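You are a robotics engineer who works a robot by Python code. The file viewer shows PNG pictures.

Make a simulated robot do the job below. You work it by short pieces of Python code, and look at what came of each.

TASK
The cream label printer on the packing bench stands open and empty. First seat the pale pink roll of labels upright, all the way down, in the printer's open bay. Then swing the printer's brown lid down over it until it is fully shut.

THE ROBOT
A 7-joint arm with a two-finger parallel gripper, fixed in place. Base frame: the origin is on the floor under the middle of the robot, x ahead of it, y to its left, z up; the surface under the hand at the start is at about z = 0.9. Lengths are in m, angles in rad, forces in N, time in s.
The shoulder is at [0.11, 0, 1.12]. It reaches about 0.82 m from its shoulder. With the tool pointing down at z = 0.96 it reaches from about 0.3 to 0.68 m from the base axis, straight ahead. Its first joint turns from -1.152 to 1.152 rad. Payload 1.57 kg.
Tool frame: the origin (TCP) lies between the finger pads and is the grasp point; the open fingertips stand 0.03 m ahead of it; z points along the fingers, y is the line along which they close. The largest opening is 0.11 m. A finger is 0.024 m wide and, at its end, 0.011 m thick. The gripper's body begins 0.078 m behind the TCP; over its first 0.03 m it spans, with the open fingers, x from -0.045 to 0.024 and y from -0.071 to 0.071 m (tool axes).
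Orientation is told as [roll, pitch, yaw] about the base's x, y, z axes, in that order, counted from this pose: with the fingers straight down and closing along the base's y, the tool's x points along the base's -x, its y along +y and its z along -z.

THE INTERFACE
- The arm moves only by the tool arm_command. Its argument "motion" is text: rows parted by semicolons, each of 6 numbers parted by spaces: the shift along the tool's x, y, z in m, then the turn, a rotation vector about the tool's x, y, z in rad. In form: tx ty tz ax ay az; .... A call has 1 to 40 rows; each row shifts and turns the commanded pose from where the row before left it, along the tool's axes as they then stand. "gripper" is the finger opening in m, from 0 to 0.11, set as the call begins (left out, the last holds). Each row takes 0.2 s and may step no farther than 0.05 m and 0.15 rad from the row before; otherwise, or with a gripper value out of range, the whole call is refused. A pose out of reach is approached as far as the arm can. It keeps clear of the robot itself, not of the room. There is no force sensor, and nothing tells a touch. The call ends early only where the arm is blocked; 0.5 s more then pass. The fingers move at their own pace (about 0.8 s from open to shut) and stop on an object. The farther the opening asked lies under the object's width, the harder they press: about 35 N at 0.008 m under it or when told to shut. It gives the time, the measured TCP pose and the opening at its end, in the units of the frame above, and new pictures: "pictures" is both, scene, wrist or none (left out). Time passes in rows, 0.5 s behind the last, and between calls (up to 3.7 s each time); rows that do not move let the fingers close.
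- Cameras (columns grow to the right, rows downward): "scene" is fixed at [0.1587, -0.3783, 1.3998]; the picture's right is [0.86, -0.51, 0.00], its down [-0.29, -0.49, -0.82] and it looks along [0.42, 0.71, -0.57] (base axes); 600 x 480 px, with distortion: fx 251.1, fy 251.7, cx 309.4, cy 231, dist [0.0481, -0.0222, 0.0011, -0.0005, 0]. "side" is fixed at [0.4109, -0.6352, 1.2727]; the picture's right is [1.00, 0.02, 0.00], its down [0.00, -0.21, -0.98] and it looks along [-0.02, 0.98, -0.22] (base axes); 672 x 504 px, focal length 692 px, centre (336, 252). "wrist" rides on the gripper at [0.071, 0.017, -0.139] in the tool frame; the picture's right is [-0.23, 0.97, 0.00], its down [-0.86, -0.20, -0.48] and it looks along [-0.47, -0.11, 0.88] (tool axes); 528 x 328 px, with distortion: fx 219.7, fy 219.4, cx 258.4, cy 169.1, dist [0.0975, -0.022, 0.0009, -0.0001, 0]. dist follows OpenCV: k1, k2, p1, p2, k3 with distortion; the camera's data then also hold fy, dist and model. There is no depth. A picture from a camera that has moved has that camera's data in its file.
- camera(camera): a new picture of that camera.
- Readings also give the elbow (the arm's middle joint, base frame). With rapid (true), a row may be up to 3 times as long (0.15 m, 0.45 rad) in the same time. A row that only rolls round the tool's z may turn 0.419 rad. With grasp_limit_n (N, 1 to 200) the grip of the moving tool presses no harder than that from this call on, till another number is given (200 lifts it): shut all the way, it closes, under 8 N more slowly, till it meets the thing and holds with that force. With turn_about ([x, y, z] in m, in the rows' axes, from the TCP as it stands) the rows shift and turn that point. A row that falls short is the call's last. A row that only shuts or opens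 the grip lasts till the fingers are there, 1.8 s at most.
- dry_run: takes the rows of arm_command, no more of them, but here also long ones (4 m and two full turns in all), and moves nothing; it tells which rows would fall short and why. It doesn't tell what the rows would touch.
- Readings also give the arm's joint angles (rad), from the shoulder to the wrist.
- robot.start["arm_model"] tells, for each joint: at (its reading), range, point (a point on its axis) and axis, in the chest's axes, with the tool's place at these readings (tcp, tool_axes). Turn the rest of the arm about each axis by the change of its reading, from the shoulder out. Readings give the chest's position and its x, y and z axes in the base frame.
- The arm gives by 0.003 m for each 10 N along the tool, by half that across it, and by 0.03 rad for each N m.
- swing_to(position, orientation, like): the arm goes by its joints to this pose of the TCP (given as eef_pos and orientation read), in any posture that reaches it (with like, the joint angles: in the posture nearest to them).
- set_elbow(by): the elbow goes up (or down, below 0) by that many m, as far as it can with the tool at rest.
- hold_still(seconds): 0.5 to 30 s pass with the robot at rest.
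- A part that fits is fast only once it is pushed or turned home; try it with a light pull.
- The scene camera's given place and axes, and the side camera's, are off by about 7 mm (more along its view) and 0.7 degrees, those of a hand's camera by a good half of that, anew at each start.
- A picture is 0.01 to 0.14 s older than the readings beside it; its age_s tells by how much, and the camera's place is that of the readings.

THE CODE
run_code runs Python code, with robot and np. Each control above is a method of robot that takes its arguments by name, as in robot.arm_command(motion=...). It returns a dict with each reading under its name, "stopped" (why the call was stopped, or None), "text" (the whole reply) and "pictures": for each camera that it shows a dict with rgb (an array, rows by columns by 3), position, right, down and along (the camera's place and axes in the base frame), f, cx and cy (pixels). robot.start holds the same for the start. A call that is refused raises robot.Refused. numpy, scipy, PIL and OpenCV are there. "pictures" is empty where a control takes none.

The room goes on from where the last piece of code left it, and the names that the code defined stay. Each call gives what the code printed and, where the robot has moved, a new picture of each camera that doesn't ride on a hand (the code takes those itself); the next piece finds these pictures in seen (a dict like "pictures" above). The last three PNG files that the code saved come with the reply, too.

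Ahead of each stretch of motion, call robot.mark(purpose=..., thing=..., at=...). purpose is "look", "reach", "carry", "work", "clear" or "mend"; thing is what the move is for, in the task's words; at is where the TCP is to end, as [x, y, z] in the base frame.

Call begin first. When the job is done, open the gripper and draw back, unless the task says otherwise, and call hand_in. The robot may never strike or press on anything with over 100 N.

Request:
begin()

```text
The code runs in /workdir/runs/start0.
time_s: 0.0
eef_pos: [0.4898, 0.0241, 1.2081]
orientation: [-0.003, -0.002, 0.0]
gripper_width: 0.1106
joint angles: [-0.168, 0.326, 0.026, 1.295, -0.01, 1.52, 0.192]
elbow: [0.2412, 0.024, 1.4316]
chest position: [0.1096, -0.0, 1.1204]
chest axes: [[1.0, 0.0004, 0.0], [-0.0004, 1.0, 0.0], [0.0, 0.0, 1.0]]
at 0 s; pictures: scene, side
```

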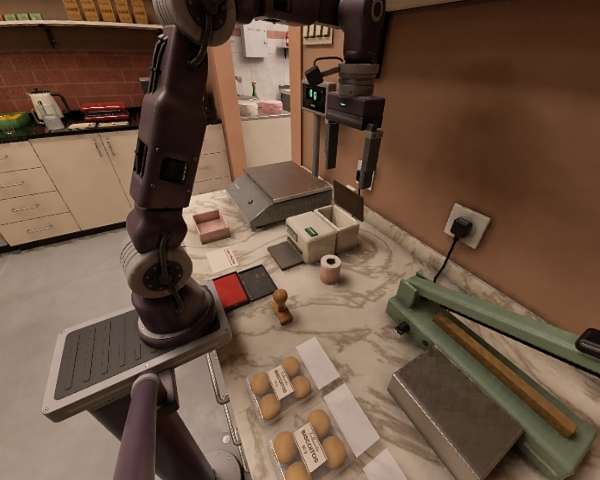

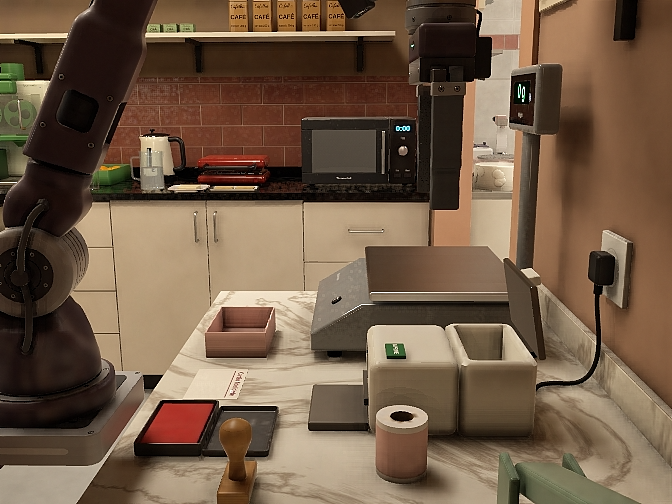

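```python
from PIL import Image
import cv2, json
print(robot.start.keys())
print(robot.start['text'])
print(robot.start['arm_model'])
P={}
for c in ['scene','side','wrist']:
    r=robot.camera(camera=c)
    P[c]=r['pictures'][c]
    print(c,{k:v for k,v in P[c].items() if k!='rgb'})
def save(img,name,box=None,s=1):
    im=Image.fromarray(img)
    if box: im=im.crop(box)
    im=im.resize((int(im.width*s),int(im.height*s)),Image.BICUBIC)
    im.save(name)
save(P['scene']['rgb'],'scene.png',(260,160,390,300),7)
save(P['side']['rgb'],'side.png',(340,240,580,500),4)
save(P['wrist']['rgb'],'wrist.png',None,2.5)
```

```text
dict_keys(['stopped', 'text', 'time_s', 'eef_pos', 'orientation', 'gripper_width', 'joint angles', 'elbow', 'chest position', 'chest axes', 'pictures', 'arm_model'])
time_s: 0.0
eef_pos: [0.4898, 0.0241, 1.2081]
orientation: [-0.003, -0.002, 0.0]
gripper_width: 0.1106
joint angles: [-0.168, 0.326, 0.026, 1.295, -0.01, 1.52, 0.192]
elbow: [0.2412, 0.024, 1.4316]
chest position: [0.1096, -0.0, 1.1204]
chest axes: [[1.0, 0.0004, 0.0], [-0.0004, 1.0, 0.0], [0.0, 0.0, 1.0]]
{'at': [-0.16685, 0.32655, 0.02601, 1.29486, -0.01065, 1.51948, 0.19234], 'range': [[-1.11701, 1.11701], [-1.46608, 2.05949], [-2.56563, 2.56563], [0.03491, 2.56563], [-2.86234, 2.86234], [-2.00713, 2.00713], [-3.00197, 3.00197]], 'point': [[0.0, 0.0, -0.114], [0.0, 0.0, 0.0], [0.0319, 0.0054, 0.0956], [0.1314, 0.0228, 0.31], [0.2092, 0.0377, 0.3329], [0.3805, 0.0237, 0.3247], [0.3806, 0.0236, 0.2607]], 'axis': [[0.0, 0.0, -1.0], [-0.1661, 0.9861, 0.0], [0.3163, 0.0533, 0.9472], [-0.1902, 0.9817, 0.0083], [0.9804, 0.1904, -0.0505], [-0.1908, 0.9816, -0.0023], [0.0011, -0.0021, -1.0]], 'slides': [False, False, False, False, False, False, False], 'tcp': [0.3807, 0.0232, 0.0877], 'tool_axes': [[-1.0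, 0.0004, -0.0011], [0.0004, 1.0, -0.0021], [0.0011, -0.0021, -1.0]]}
scene {'position': array([ 0.1587, -0.3783,  1.3998]), 'right': array([ 0.8597, -0.5108,  0.    ]), 'down': array([-0.2903, -0.4886, -0.8228]), 'along': array([ 0.4203,  0.7073, -0.5683]), 'f': 251.1, 'cx': 309.4, 'cy': 231.0, 'fy': 251.7, 'dist': array([ 0.0481, -0.0222,  0.0011, -0.0005,  0.    ]), 'model': 'radial', 'age_s': 0.049}
side {'position': array([ 0.4109, -0.6352,  1.2727]), 'right': array([0.9997, 0.0225, 0.    ]), 'down': array([ 0.0048, -0.215 , -0.9766]), 'along': array([-0.022 ,  0.9764, -0.2151]), 'f': 692.4, 'cx': 336.0, 'cy': 252.0, 'age_s': 0.051}
wrist {'position': array([0.4196, 0.041 , 1.3471]), 'right': array([ 0.2262,  0.9741, -0.0013]), 'down': array([ 0.8553, -0.1979,  0.4789]), 'along': array([ 0.4662, -0.1094, -0.8779]), 'f': 219.7, 'cx': 258.4, 'cy': 169.1, 'fy': 219.4, 'dist': array([ 0.0975, -0.022 ,  0.0009, -0.0001,  0.    ]), 'model': 'radial', 'age_s': 0.033}
at 0 s; pictures: scene.png, side.png, wrist.png
```

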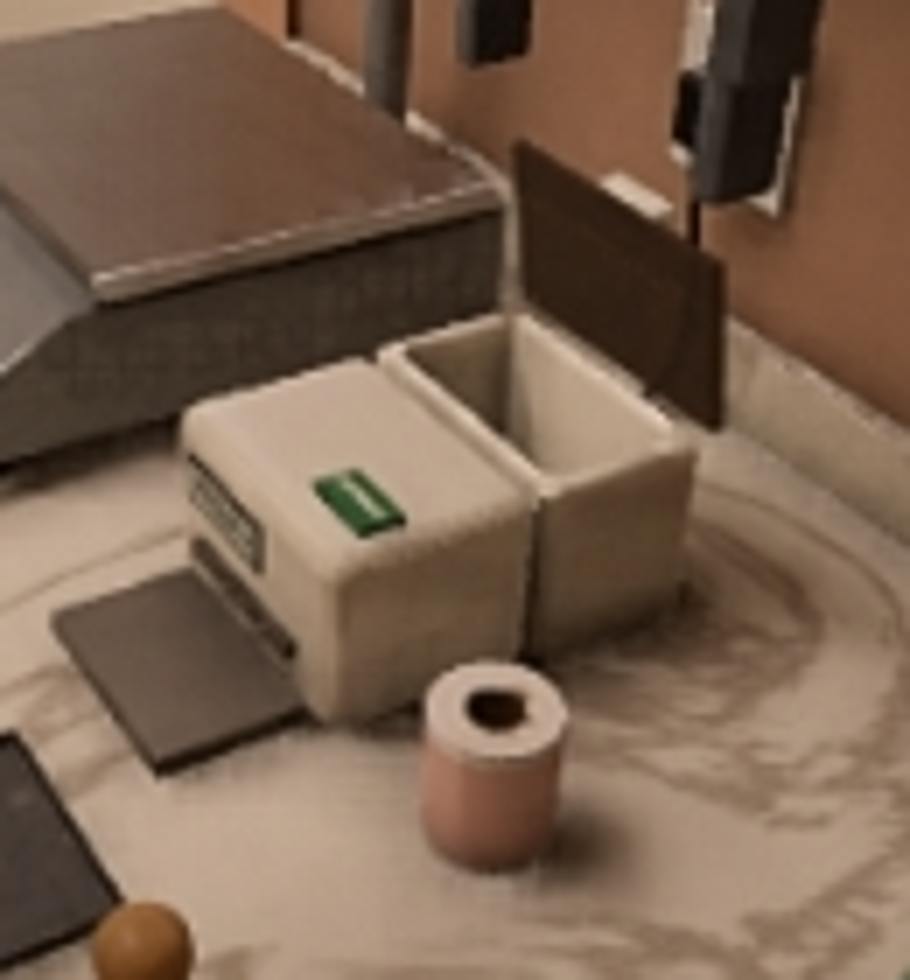

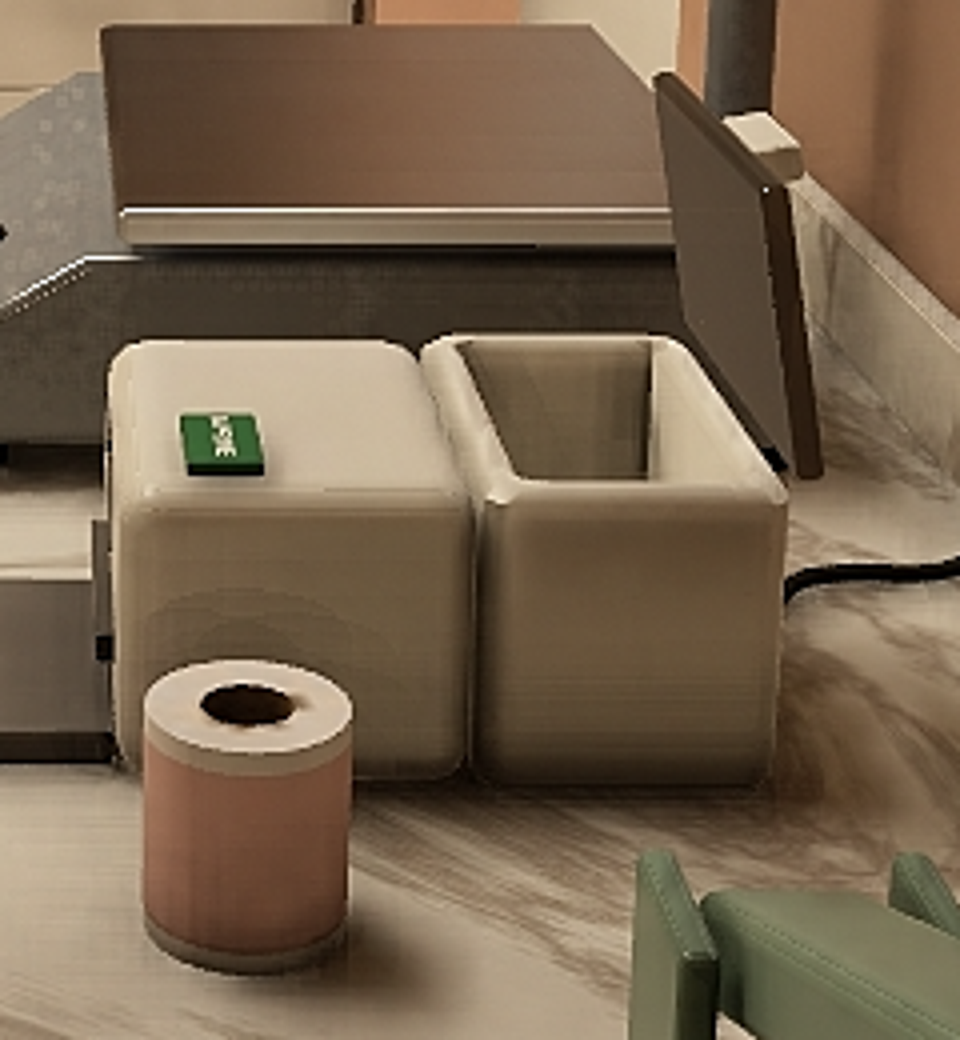

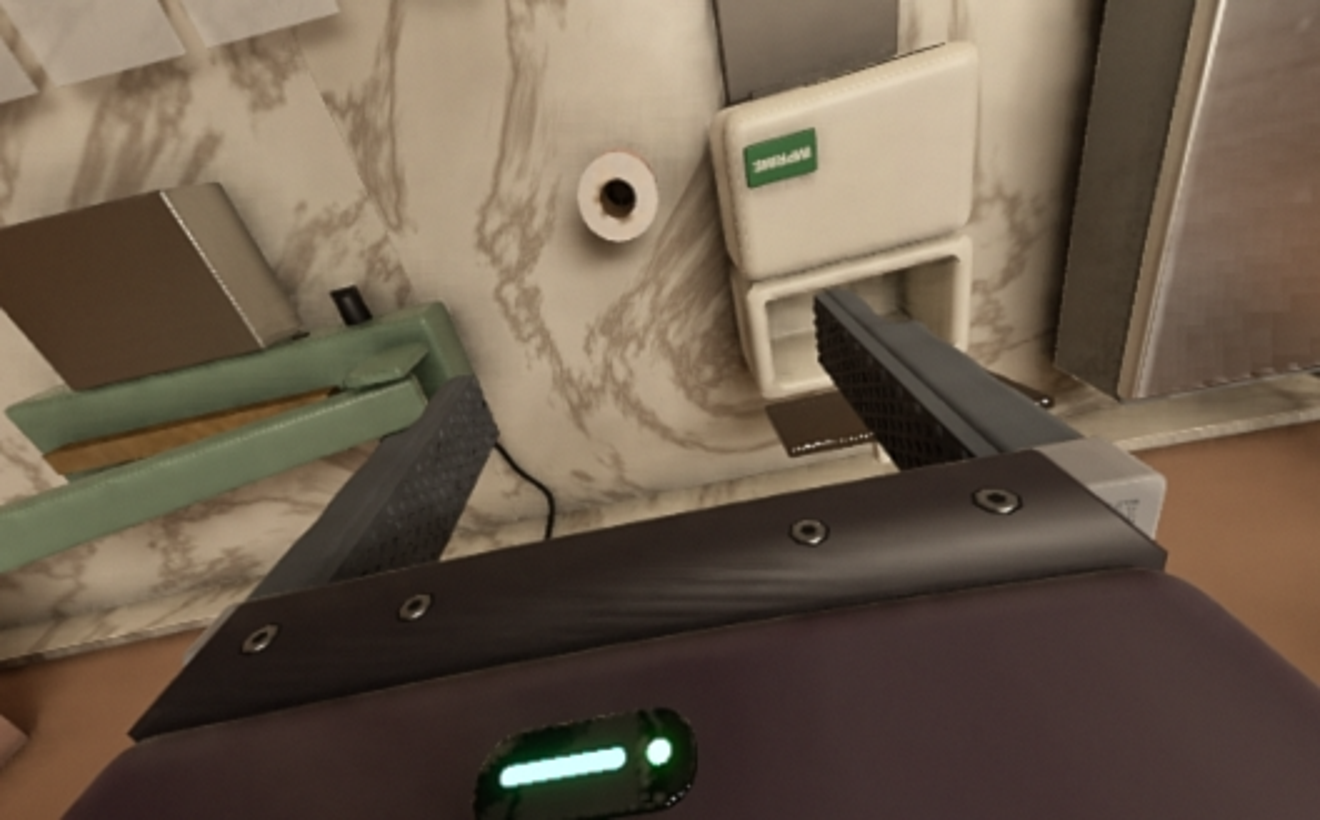

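```python
from scipy.spatial.transform import Rotation as Rot
from scipy.optimize import least_squares
def K(c): return np.array([[c['f'],0,c['cx']],[0,c.get('fy',c['f']),c['cy']],[0,0,1.]])
def D(c): return np.array(c.get('dist',np.zeros(5)),float)
def Rc(c):
    M=np.array([c['right'],c['down'],c['along']],float)
    U,_,V=np.linalg.svd(M); return U@V
def ray(c,uv):
    n=cv2.undistortPoints(np.array([[uv]],float),K(c),D(c))[0,0]
    d=Rc(c).T@np.array([n[0],n[1],1]); return np.array(c['position']),d/np.linalg.norm(d)
def proj(c,X):
    X=np.atleast_2d(np.array(X,float))
    Y=(X-c['position'])@Rc(c).T
    return cv2.projectPoints(Y,np.zeros(3),np.zeros(3),K(c),D(c))[0][:,0]
def onz(c,uv,z):
    o,d=ray(c,uv); return o+d*(z-o[2])/d[2]
def tri(obs):
    A=np.zeros((3,3));b=np.zeros(3)
    for c,uv in obs:
        o,d=ray(c,uv);M=np.eye(3)-np.outer(d,d);A+=M;b+=M@o
    X=np.linalg.solve(A,b)
    return X,[np.round(proj(c,X)[0]-uv,1) for c,uv in obs]
from PIL import ImageDraw
def zoom(c,name,box,s,pts=None,lines=None,grid=10,gain=1.0):
    a=np.clip(c['rgb'].astype(float)*gain,0,255).astype(np.uint8)
    im=Image.fromarray(a).crop(box); im=im.resize((int(im.width*s),int(im.height*s)),Image.BICUBIC)
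    d=ImageDraw.Draw(im)
    f=lambda u,v:((u-box[0]+.5)*s,(v-box[1]+.5)*s)
    if grid:
        for u in range((box[0]//grid+1)*grid,box[2],grid):
            x,_=f(u,0); d.line([x,0,x,8],fill=(255,255,0)); d.text((x-8,10),str(u),fill=(255,255,0))
            for v in range((box[1]//grid+1)*grid,box[3],grid):
                x,y=f(u,v); d.ellipse([x-1,y-1,x+1,y+1],fill=(0,255,255))
        for v in range((box[1]//grid+1)*grid,box[3],grid):
            _,y=f(0,v); d.line([0,y,8,y],fill=(255,255,0)); d.text((10,y-5),str(v),fill=(255,255,0))
    if pts is not None:
        for u,v in proj(c,pts):
            x,y=f(u,v); d.ellipse([x-2,y-2,x+2,y+2],fill=(255,0,0))
    if lines is not None:
        for L in lines:
            q=[f(u,v) for u,v in proj(c,L)]
            d.line(q,fill=(0,255,0))
    im.save(name)
zoom(P['scene'],'scene.png',(280,170,375,295),9)
zoom(P['side'],'side.png',(430,250,560,445),6)
zoom(P['wrist'],'wrist.png',(220,0,440,200),6)
```

```text
at 0 s; pictures: scene.png, side.png, wrist.png
```

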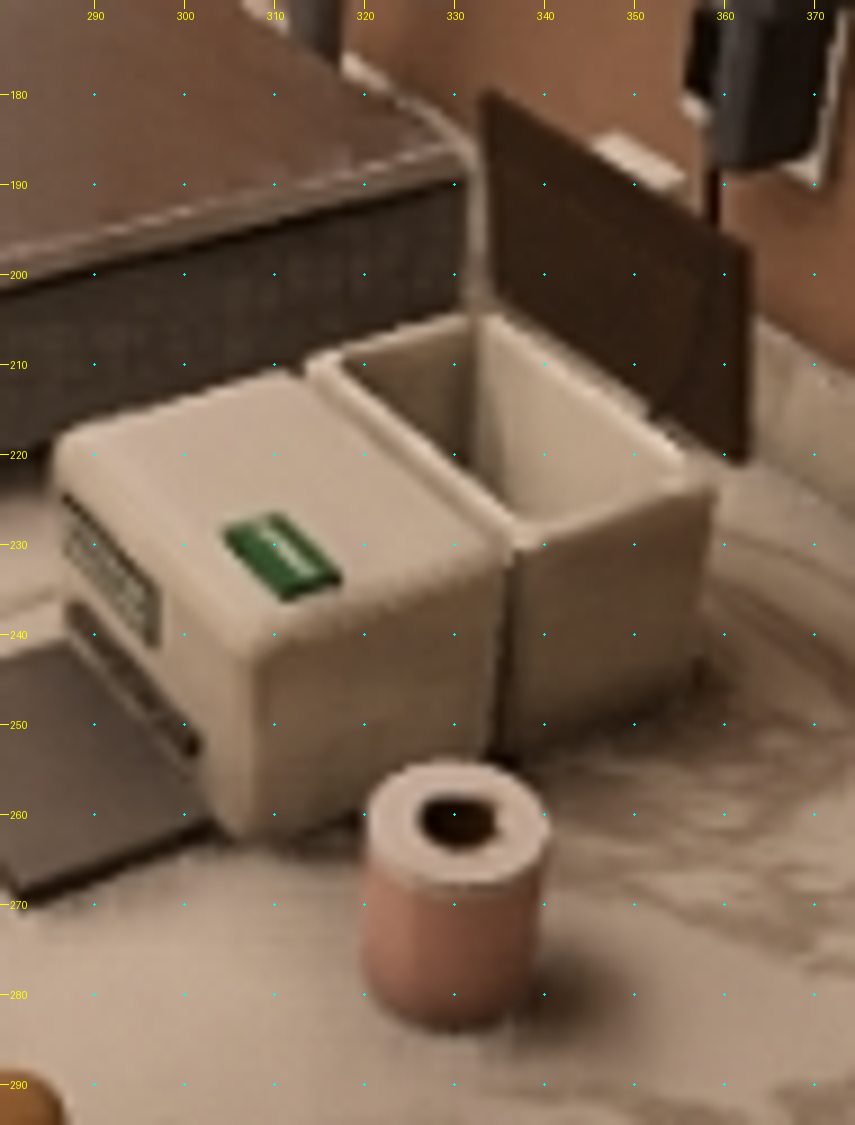

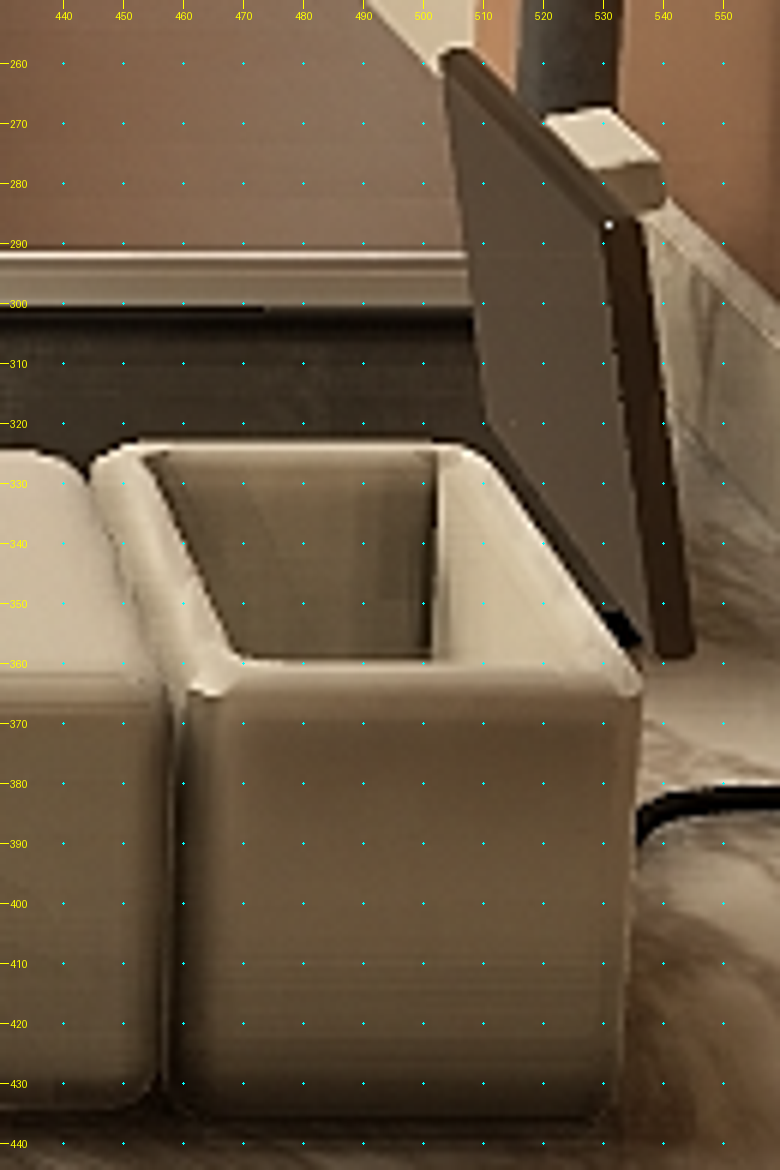

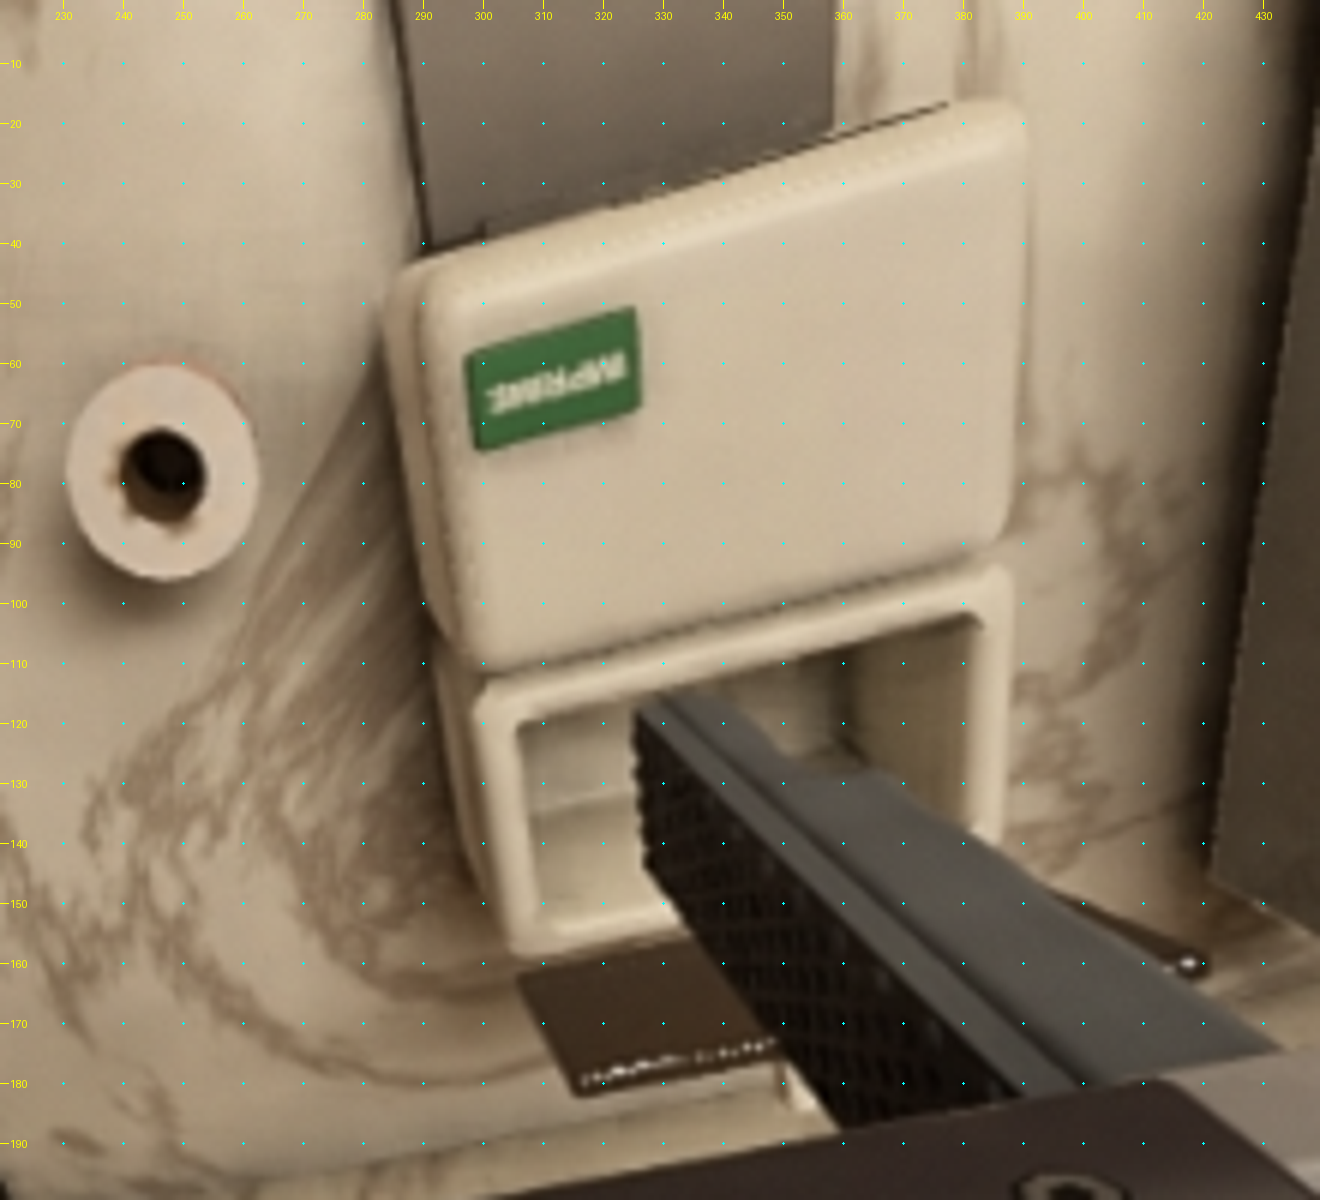

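```python
sc,sd,wr=P['scene'],P['side'],P['wrist']
feat={
'roll':[(330.3,260.7),(401.6,415.8),(246.5,78.7)],
'btn_xmin_ymax':[(304.3,228.3),(384.8,342.8),(325,50.5)],
'btn_xmax_ymax':[(310.3,226.5),(403.2,342.8),(326.3,67.3)],
'btn_xmax_ymin':[(317.5,233),(405.3,355.8),(299,74.7)],
'btn_xmin_ymin':[(311.5,235.3),(386.5,356),(297,58.5)],
'bay_00':[(337,228),(469,359.5),(305.5,120)],
'bay_01':[(317,210.3),(453,325),(383,101.5)],
'bay_11':[(332.5,205.5),(502.5,325),None],
'bay_10':[(354.5,222),(525,360),(309.5,155)],
'lid_t0':[(362,197.3),(531,286.5),(316,180)],
'lid_t1':[(333.3,179.5),(504,258),(418,160)],
'lid_b0':[(361.5,221.3),(538.5,359),(305.5,162)],
}
for k,v in feat.items():
    obs=[(c,np.array(u)) for c,u in zip([sc,sd,wr],v) if u is not None]
    X,e=tri(obs); print(k,X.round(4),e)
    if len(obs)==3: print('      side+wrist',tri(obs[1:])[0].round(4),' scene+wrist',tri(obs[::2])[0].round(4))
zoom(P['side'],'side.png',(360,330,450,495),7)
zoom(P['side'],'side2.png',(390,30,570,230),5,gain=1.5,pts=[[0.4898,0.0241+s*0.055,1.2081-0.03] for s in(-1,1)])
zoom(P['scene'],'scene.png',(300,50,420,200),7,gain=1.5,pts=[[0.4898,0.0241+s*0.055,1.2081-0.03] for s in(-1,1)])
```

```text
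roll [0.4593 0.0144 0.9632] [array([1.4, 1.3]), array([-3.3, -2.7]), array([1.7, 0.6])]
      side+wrist [0.4602 0.0118 0.9614]  scene+wrist [0.4558 0.0133 0.9701]
btn_xmin_ymax [0.4473 0.1299 0.9998] [array([1. , 1.6]), array([-2.6, -2.9]), array([2., 1.])]
      side+wrist [0.448  0.128  0.9968]  scene+wrist [0.4435 0.1259 1.0089]
btn_xmax_ymax [0.4682 0.1307 0.999 ] [array([1.2, 1.4]), array([-3.1, -2.4]), array([2.1, 0.9])]
      side+wrist [0.4693 0.1286 0.9966]  scene+wrist [0.4638 0.1268 1.0076]
btn_xmax_ymin [0.4683 0.0924 0.9986] [array([1.2, 1.7]), array([-2.8, -3.3]), array([2.1, 0.7])]
      side+wrist [0.4692 0.0901 0.9954]  scene+wrist [0.464  0.0892 1.0079]
btn_xmin_ymin [0.4478 0.0919 0.9985] [array([1. , 1.8]), array([-2.5, -3.4]), array([1.9, 1.1])]
      side+wrist [0.4483 0.09   0.9951]  scene+wrist [0.4442 0.0889 1.0076]
bay_00 [0.5382 0.0951 0.9918] [array([1.6, 1. ]), array([-3.9, -1.6]), array([1.9, 0.5])]
      side+wrist [0.5397 0.0923 0.9904]  scene+wrist [0.5322 0.0919 0.9996]
bay_01 [0.5384 0.2103 0.9934] [array([0.4, 0.9]), array([-2.1, -1.2]), array([1.1, 1.5])]
      side+wrist [0.5388 0.2097 0.9914]  scene+wrist [0.5332 0.205  1.0009]
bay_11 [0.6072 0.2239 0.9881] [array([-0. ,  0.1]), array([ 0.1, -0.2])]
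bay_10 [0.6012 0.094  0.9924] [array([1.4, 1. ]), array([-2.7, -1.7]), array([ 1.6, -0.1])]
      side+wrist [0.6026 0.0914 0.9909]  scene+wrist [0.5945 0.0909 1.0004]
lid_t0 [0.6014 0.0836 1.0787] [array([-0.2,  1.1]), array([-1.5, -1. ]), array([0.5, 2.1])]
      side+wrist [0.6014 0.0836 1.0767]  scene+wrist [0.5974 0.0818 1.0828]
lid_t1 [0.5993 0.2153 1.0808] [array([0.3, 1.7]), array([-2.4, -1.6]), array([2.2, 2.8])]
      side+wrist [0.6    0.2152 1.0773]  scene+wrist [0.5881 0.2043 1.0925]
lid_b0 [0.6135 0.083  0.9971] [array([0.2, 0.9]), array([-2.2, -1. ]), array([0.8, 1.4])]
      side+wrist [0.6138 0.0823 0.9952]  scene+wrist [0.6085 0.081  1.0025]
at 0 s; pictures: side.png, side2.png, scene.png
```

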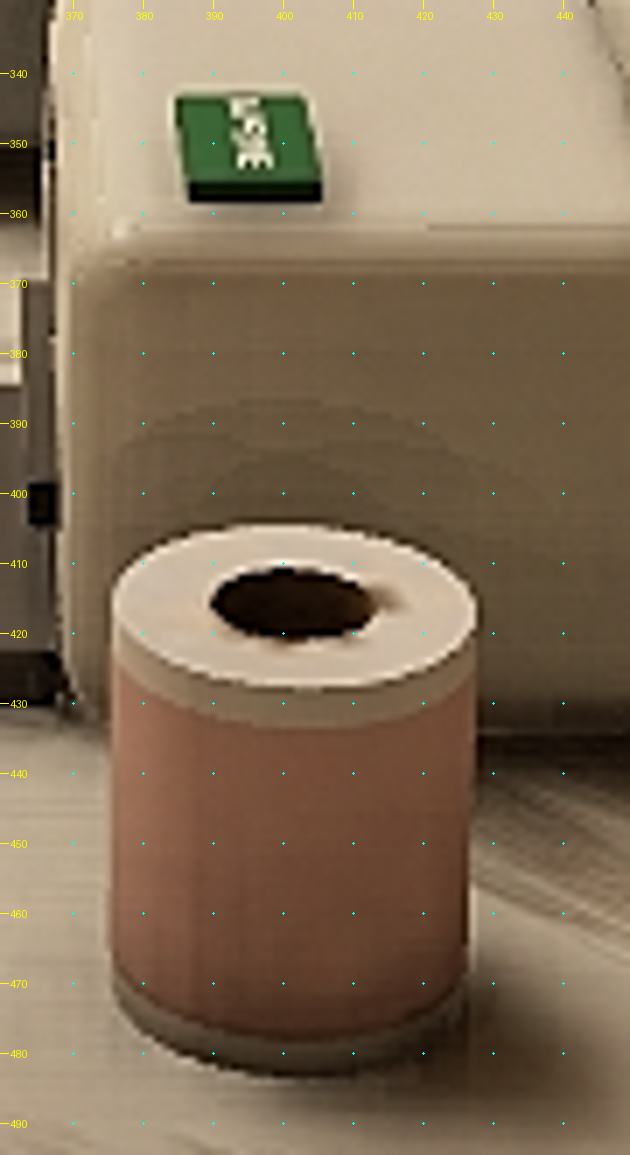

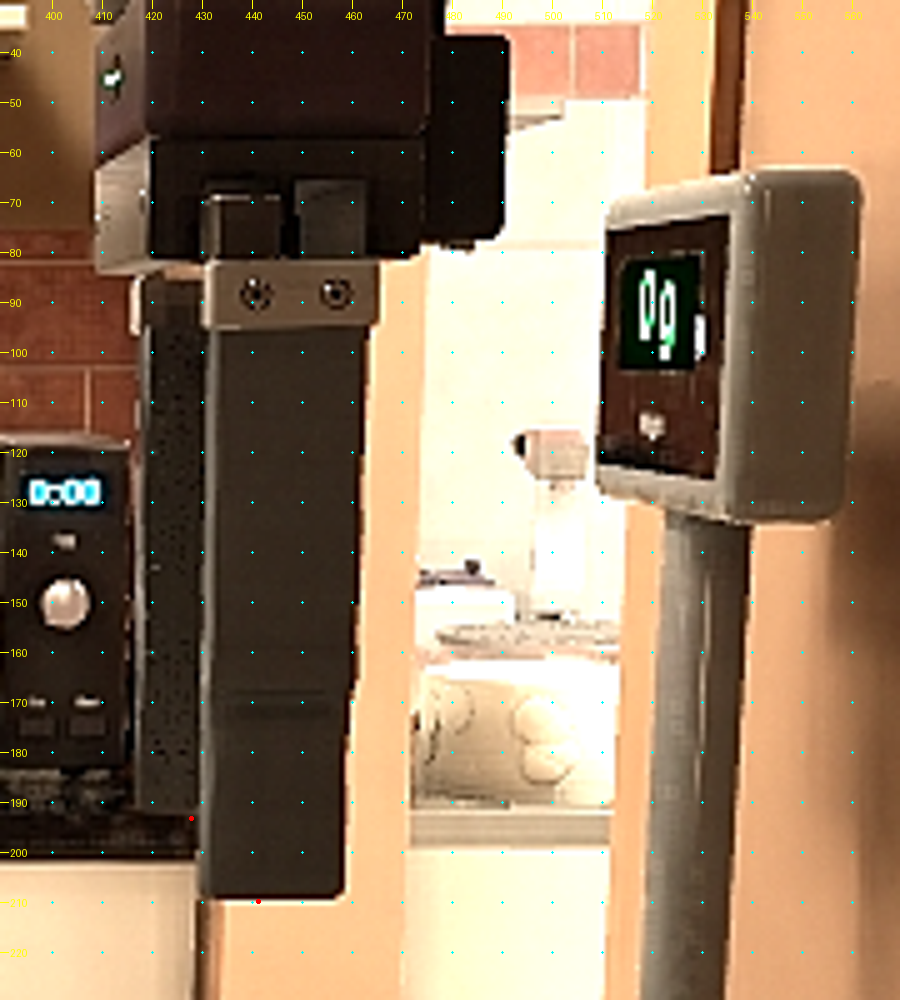

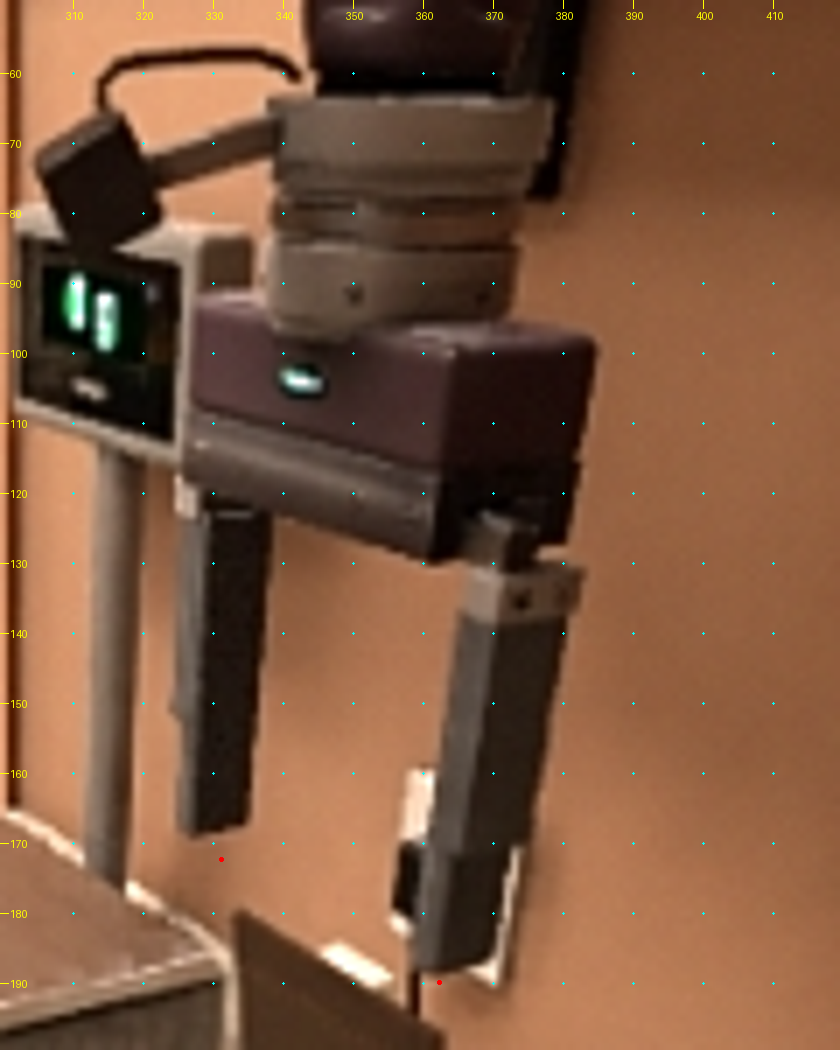

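```python
R0=np.diag([-1.,1,-1])
def Rtool(o): return Rot.from_euler('xyz',o).as_matrix()@R0
zoom(P['wrist'],'wrist.png',(150,100,370,220),6,gain=1.4,pts=[np.array([0.4898,0.0241,1.2081])+Rtool([-0.003,-0.002,0])@np.array([a,b,0.03]) for a in(-.012,.012) for b in(-.0553,.0553,-.0663,.0663)])
for uv in [(307,135),(325,131),(361,124)]:
    o,d=ray(wr,uv); print(uv,(o+d*(0.602-o[0])/d[0]).round(4))
# tab
print('tab',tri([(sc,np.array((345.3,185.8))),(sd,np.array((520.5,269.3)))]),tri([(sc,np.array((348.3,184.3))),(sd,np.array((531,267.5)))]),tri([(sc,np.array((355.5,189))),(sd,np.array((539,276)))]))
# wall foot
for uv in [(220,207),(480,170),(50,252)]: print('splash',onz(wr,uv,0.9))
print('socket',tri([(sc,np.array((455,203))),(sd,np.array((603,230)))]))
```

```text
(307, 135) [0.602  0.1053 0.8946]
(325, 131) [0.602  0.1431 0.8944]
(361, 124) [0.602  0.2133 0.8996]
tab (array([0.61470606, 0.1758953 , 1.0753253 ]), [array([-0.2,  0.5]), array([ 0.7, -1.2])]) (array([0.62735647, 0.17743954, 1.07700059]), [array([-0.2,  0.4]), array([ 0.6, -1. ])]) (array([0.62797276, 0.14326062, 1.07510982]), [array([-0.2,  0.4]), array([ 0.6, -0.9])])
splash [ 0.74207044 -0.13470789  0.9       ]
splash [0.76714907 0.45313415 0.9       ]
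splash [ 0.77756492 -0.61658763  0.9       ]
socket (array([ 0.5818763 , -0.16834248,  1.18594914]), [array([ 0. , -0.1]), array([-0.1,  0.2])])
at 0 s; pictures: wrist.png
```

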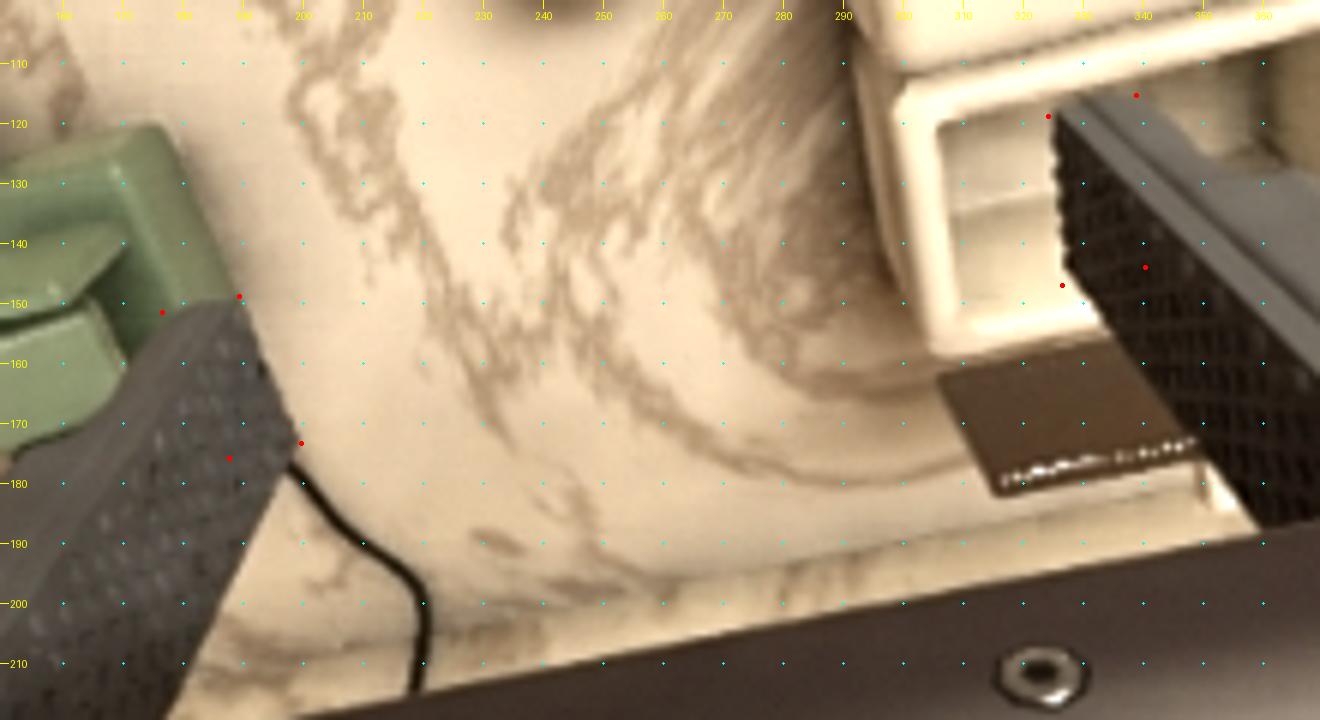

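```python
def adj(c,p,frame=None):
    c2=dict(c); Rm=Rc(c)
    # p: shift and turn in the camera's own axes
    R2=Rot.from_rotvec(p[3:]).as_matrix().T@Rm
    c2['position']=np.array(c['position'])+Rm.T@p[:3]
    c2['right'],c2['down'],c2['along']=R2
    return c2
T0=np.array([0.4898,0.0241,1.2081]);Rt0=Rtool([-0.003,-0.002,0])
tp=lambda a,b,c=0.03:T0+Rt0@np.array([a,b,c])
known=[('wrist',wr,tp(.012,.0553),(325.3,117.5),1.),('wrist',wr,tp(-.012,.0553),(327,144.5),1.5),('wrist',wr,tp(.012,-.0553),(189.3,149.3),1.),('wrist',wr,tp(-.012,-.0553),(199.3,172.5),1.),
('side',sd,tp(.012,-.0663),(431.5,209.3),1.),('side',sd,tp(-.012,-.0663),(458.3,209.3),1.),('side',sd,tp(.012,.0553),(416.7,192),1.),
('scene',sc,tp(.012,-.0663),(361.5,188.5),1.),('scene',sc,tp(.012,.0553),(327.3,169),1.),('scene',sc,tp(-.012,.0553),(334.7,167.3),1.)]
obs=[]
for k,v in feat.items():
    for n,c,u in zip(['scene','side','wrist'],[sc,sd,wr],v):
        if u is not None: obs.append((k,n,c,np.array(u),0.5 if k=='roll' or k.startswith('btn') else 1.2))
def BA(obs,known,extra=None):
    names=sorted({o[0] for o in obs}); ci={'scene':0,'side':1,'wrist':2}
    X0=np.array([tri([(o[2],o[3]) for o in obs if o[0]==k])[0] for k in names])
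    sig=np.array([[.004,.004,.007,.007,.007,.007]]*2+[[.0025,.0025,.004,.004,.004,.004]])
    def res(x):
        p=x[:18].reshape(3,6);X=dict(zip(names,x[18:].reshape(-1,3)))
        r=[(p/sig).ravel()]
        for k,n,c,u,s in obs: r.append((proj(adj(c,p[ci[n]]),X[k])[0]-u)/s)
        for n,c,Y,u,s in known: r.append((proj(adj(c,p[ci[n]]),Y)[0]-u)/s)
        if extra: r.append(np.array(extra(X)))
        return np.concatenate(r)
    s=least_squares(res,np.r_[np.zeros(18),X0.ravel()],x_scale=0.001,loss='soft_l1')
    cov=np.linalg.inv(s.jac.T@s.jac);sdv=np.sqrt(np.diag(cov))[18:].reshape(-1,3)
    p=s.x[:18].reshape(3,6);X=dict(zip(names,s.x[18:].reshape(-1,3)))
    print('cost',s.cost,'n',len(s.fun));print(p.round(4))
    for k,q in zip(names,sdv): print(k,X[k].round(4),q.round(4))
    return dict(zip(ci,p)),X
cp,X=BA(obs,known)
sdA,scA,wrA=adj(sd,cp['side']),adj(sc,cp['scene']),adj(wr,cp['wrist'])
rc=X['roll']
print('diam',np.linalg.norm(onz(sdA,(375.5,416),rc[2])-onz(sdA,(427.6,416),rc[2])),np.linalg.norm(onz(wrA,(230.5,79),rc[2])-onz(wrA,(262.5,78.5),rc[2])))
o,d=ray(sdA,(402,483.3)); print('foot',o+d*(rc[1]-0.026-o[1])/d[1])
```

```text
cost 10.040231879511536 n 108
[[ 0.0004  0.0069  0.0041 -0.0035  0.0047 -0.0111]
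 [-0.0008  0.0007 -0.0018 -0.0007 -0.002   0.0085]
 [-0.0002  0.0007  0.0014  0.0007  0.      0.0028]]
bay_00 [0.5388 0.0925 0.9879] [0.0016 0.0023 0.0024]
bay_01 [0.5382 0.2098 0.9889] [0.0018 0.0029 0.0029]
bay_10 [0.6012 0.0916 0.988 ] [0.002  0.0024 0.0025]
bay_11 [0.6002 0.2074 0.9896] [0.0035 0.0101 0.0044]
btn_xmax_ymax [0.4684 0.1289 0.9944] [0.001  0.0014 0.002 ]
btn_xmax_ymin [0.4682 0.0903 0.9934] [0.001  0.0013 0.0019]
btn_xmin_ymax [0.4471 0.1283 0.9948] [0.001  0.0014 0.002 ]
btn_xmin_ymin [0.4474 0.0901 0.9933] [0.001  0.0013 0.0019]
lid_b0 [0.6131 0.0816 0.9929] [0.002  0.0024 0.0024]
lid_t0 [0.601  0.0828 1.0746] [0.0017 0.002  0.0019]
lid_t1 [0.5998 0.2149 1.0755] [0.002  0.0027 0.0023]
roll [0.459  0.0118 0.9592] [0.0011 0.0012 0.0021]
diam 0.052546742641425476 0.05178870557540535
foot [ 0.45828701 -0.01418836  0.89932704]
at 0 s; pictures: none, as the robot has not moved
```

```python
from scipy.spatial.transform import Slerp
from scipy.interpolate import CubicSpline, PchipInterpolator
cmd={'p':T0.copy(),'R':Rt0.copy()}
def rows(poses,start=None):
    p,R=(cmd['p'],cmd['R']) if start is None else start
    out=[]
    for q,S in poses:
        t=R.T@(np.array(q)-p); a=Rot.from_matrix(R.T@S).as_rotvec()
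        out.append(np.r_[t,a]); p,R=np.array(q),S
    return out
fmt=lambda rs:'; '.join(' '.join('%.5f'%v for v in r) for r in rs)
def go(poses,**kw):
    rs=rows(poses)
    r=robot.arm_command(motion=fmt(rs),**kw)
    cmd['p'],cmd['R']=np.array(poses[-1][0],float),poses[-1][1]
    print(r['text']); print('stopped',r['stopped'],'err',(np.array(r['eef_pos'])-cmd['p']).round(4),Rot.from_matrix(Rtool(r['orientation'])@cmd['R'].T).as_rotvec().round(4))
    return r
ss=lambda t:(lambda u:u*u*(3-2*u))(np.clip(t,0,1))
def slerp(A,B,t): return Slerp([0,1],Rot.from_matrix([A,B]))(t).as_matrix()
TH=np.radians(20)
Rg=Rtool([0,-TH,0.0])
G=np.array([0.458,0.012,0.957])
N=11
app=[]
for i in range(1,N+1):
    t=i/N
    p=np.r_[T0[:2]+(G[:2]-T0[:2])*ss(t/0.6),T0[2]+(G[2]-T0[2])*ss(t)]
    app.append((p,slerp(Rt0,Rg,ss(t/0.65))))
rs=rows(app);print(np.round([np.linalg.norm(r[:3]) for r in rs],3),np.round([np.linalg.norm(r[3:]) for r in rs],3))
print(robot.dry_run(motion=fmt(rs))['text'])
rest=[(G+[0,0,.11],Rg),([.55,.15,1.07],Rg),([.569,.15,.96],Rg),([.569,.15,1.13],Rg),([.63,.15,1.13],Rg),([.63,.15,1.08],Rg),([.55,.15,1.03],Rg),([.52,.15,1.15],Rg)]
print(robot.dry_run(motion=fmt(rows(app+rest)))['text'])
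```

```text
[0.006 0.017 0.025 0.031 0.034 0.034 0.033 0.03  0.024 0.016 0.006] [0.018 0.048 0.066 0.072 0.067 0.051 0.024 0.    0.    0.    0.   ]
every row is in reach
every row is in reach
at 0 s; pictures: scene, side
```

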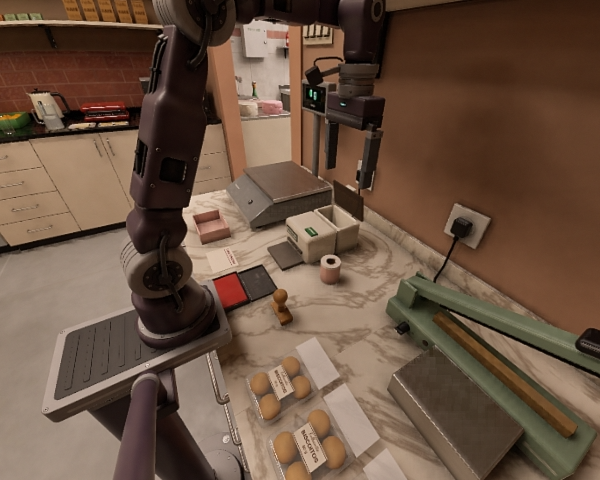

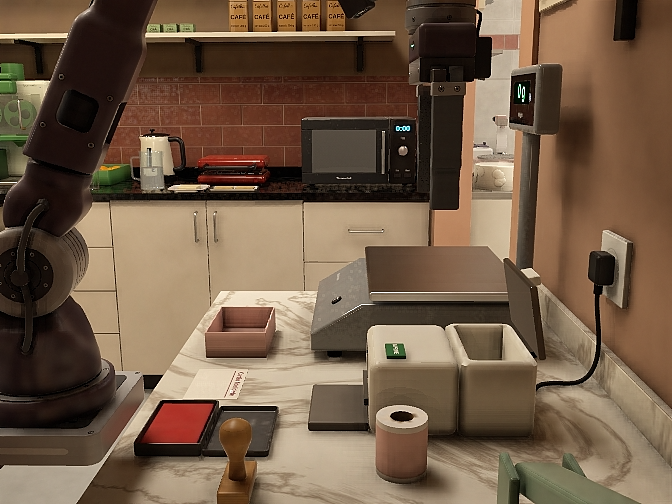

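```python
robot.mark(purpose='reach',thing='pale pink roll of labels',at=G.tolist())
r1=go(app,gripper=0.075,pictures='both')
w1=r1['pictures']['wrist']
s1=robot.camera(camera='side')['pictures']['side']; c1=robot.camera(camera='scene')['pictures']['scene']
w1=robot.camera(camera='wrist')['pictures']['wrist']
circ=lambda c,r,z:[[c[0]+r*np.cos(a),c[1]+r*np.sin(a),z] for a in np.linspace(0,2*np.pi,40)]
bay=[X[k] for k in['bay_00','bay_01','bay_11','bay_10','bay_00']]
zoom(adj(w1,cp['wrist']),'wrist.png',(100,30,528,260),3,lines=[circ(rc,.026,rc[2]),bay],grid=20,gain=1.3)
zoom(adj(s1,cp['side']),'side.png',(300,240,560,500),4,grid=20,gain=1.3)
```

```text
time_s: 2.6
eef_pos: [0.4591, 0.0115, 0.9571]
orientation: [-0.001, -0.351, 0.0]
gripper_width: 0.0749
joint angles: [-0.372, 0.485, -0.202, 2.449, -0.171, -0.131, 0.382]
elbow: [0.2823, 0.061, 1.4039]
joints allow a turn about the tool's z of: [4.189, -4.189]
chest position: [0.1096, -0.0, 1.1204]
chest axes: [[1.0, 0.0, 0.0], [0.0, 1.0, 0.0], [0.0, 0.0, 1.0]]
stopped None err [ 0.0011 -0.0005  0.0001] [-0.0009 -0.0019 -0.0003]
at 3 s; pictures: scene, side, wrist.png, side.png
```

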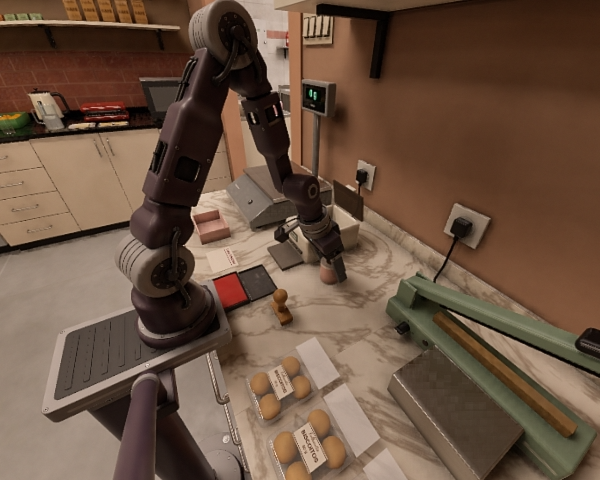

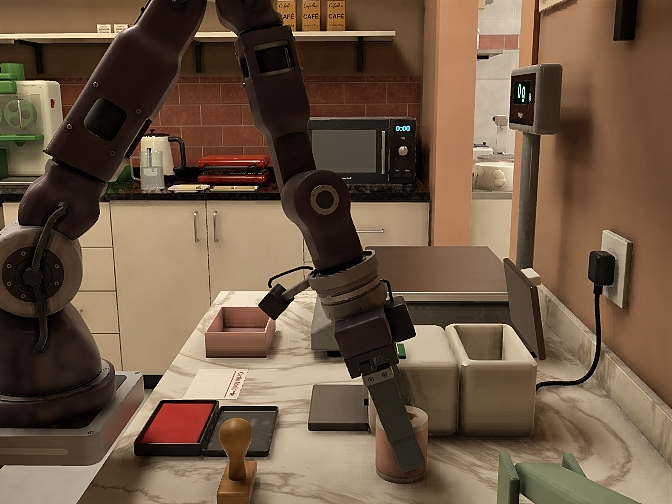

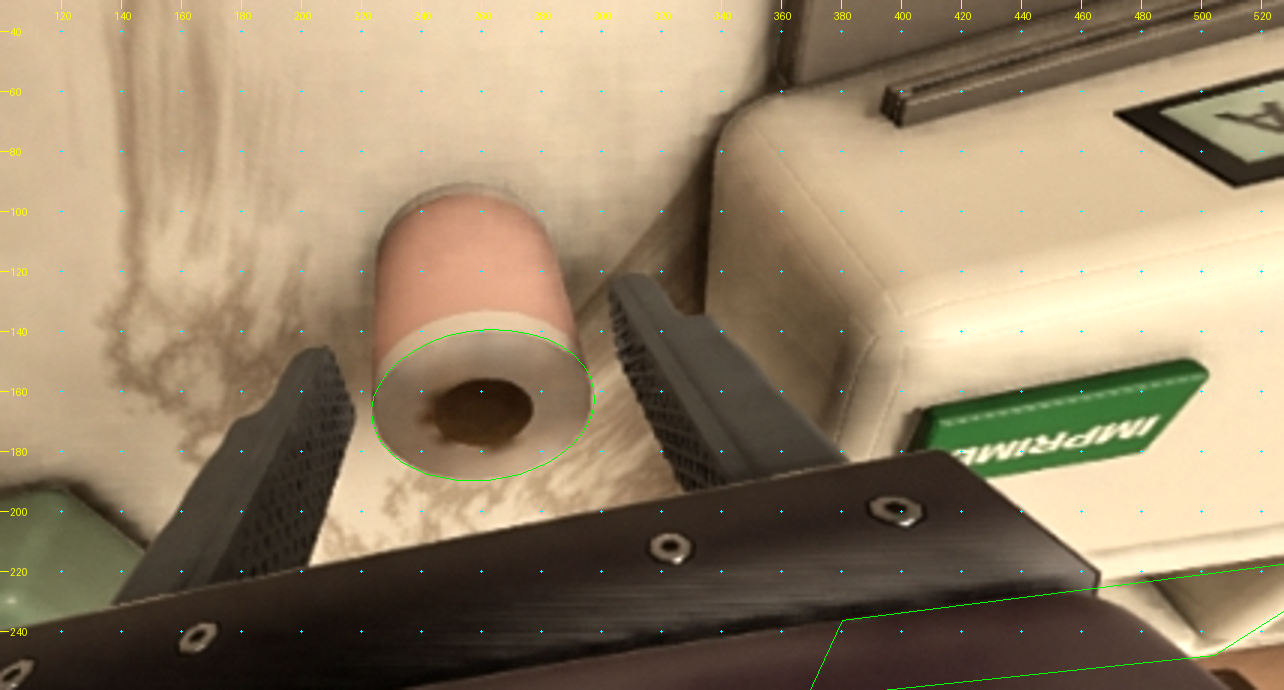

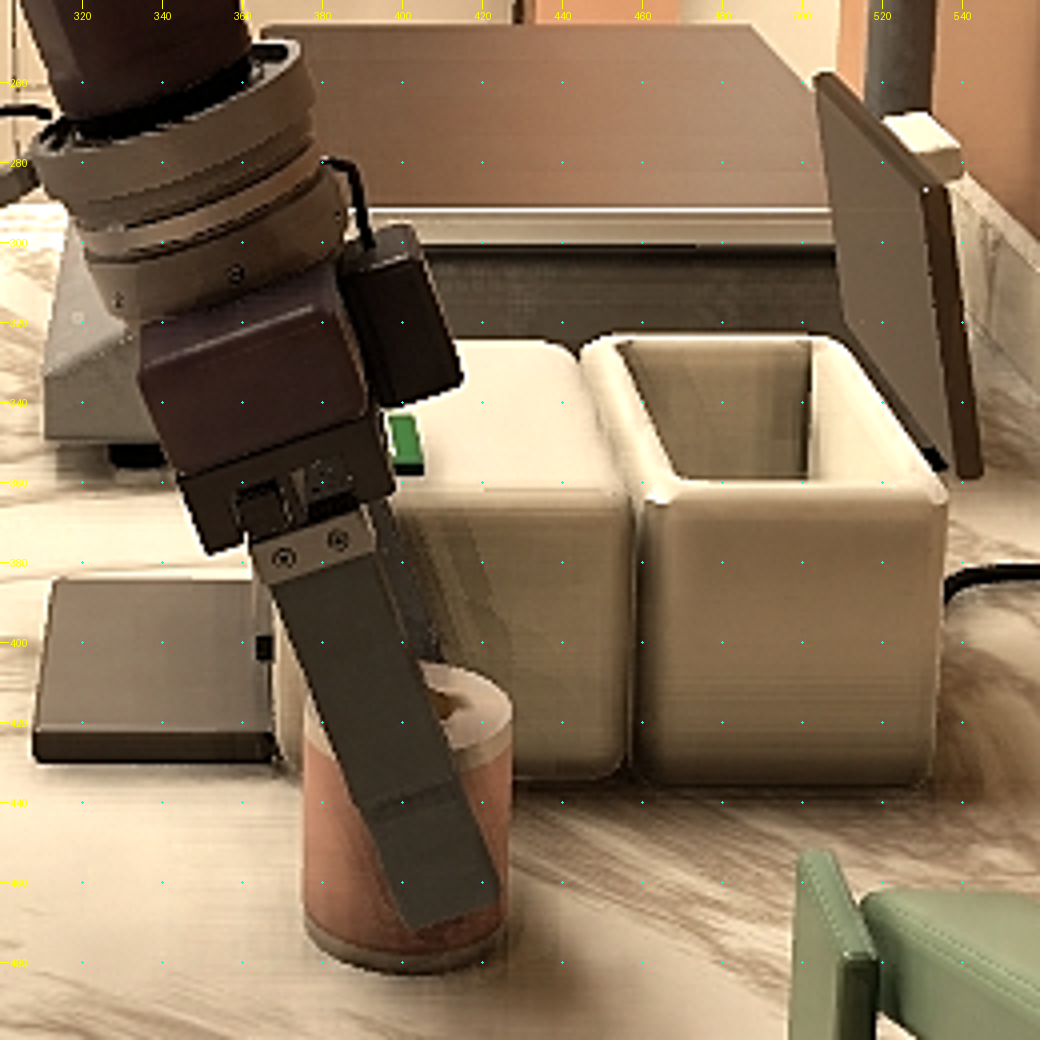

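```python
r2=robot.arm_command(motion='0 0 0 0 0 0',gripper=0.0,grasp_limit_n=20,pictures='wrist')
print(r2['text'])
w2=robot.camera(camera='wrist')['pictures']['wrist']
zoom(adj(w2,cp['wrist']),'wrist.png',(170,70,370,230),5,lines=[circ(rc,.026,rc[2]),circ(rc,.026,0.9)],grid=20,gain=1.3)
```

```text
time_s: 4.5
eef_pos: [0.4592, 0.0115, 0.9571]
orientation: [-0.002, -0.353, 0.0]
gripper_width: 0.0499
joint angles: [-0.374, 0.485, -0.204, 2.449, -0.169, -0.131, 0.382]
elbow: [0.2823, 0.061, 1.4039]
joints allow a turn about the tool's z of: [4.189, -4.189]
chest position: [0.1096, -0.0, 1.1204]
chest axes: [[1.0, 0.0, 0.0], [0.0, 1.0, 0.0], [0.0, 0.0, 1.0]]
at 4 s; pictures: scene, side, wrist.png
```

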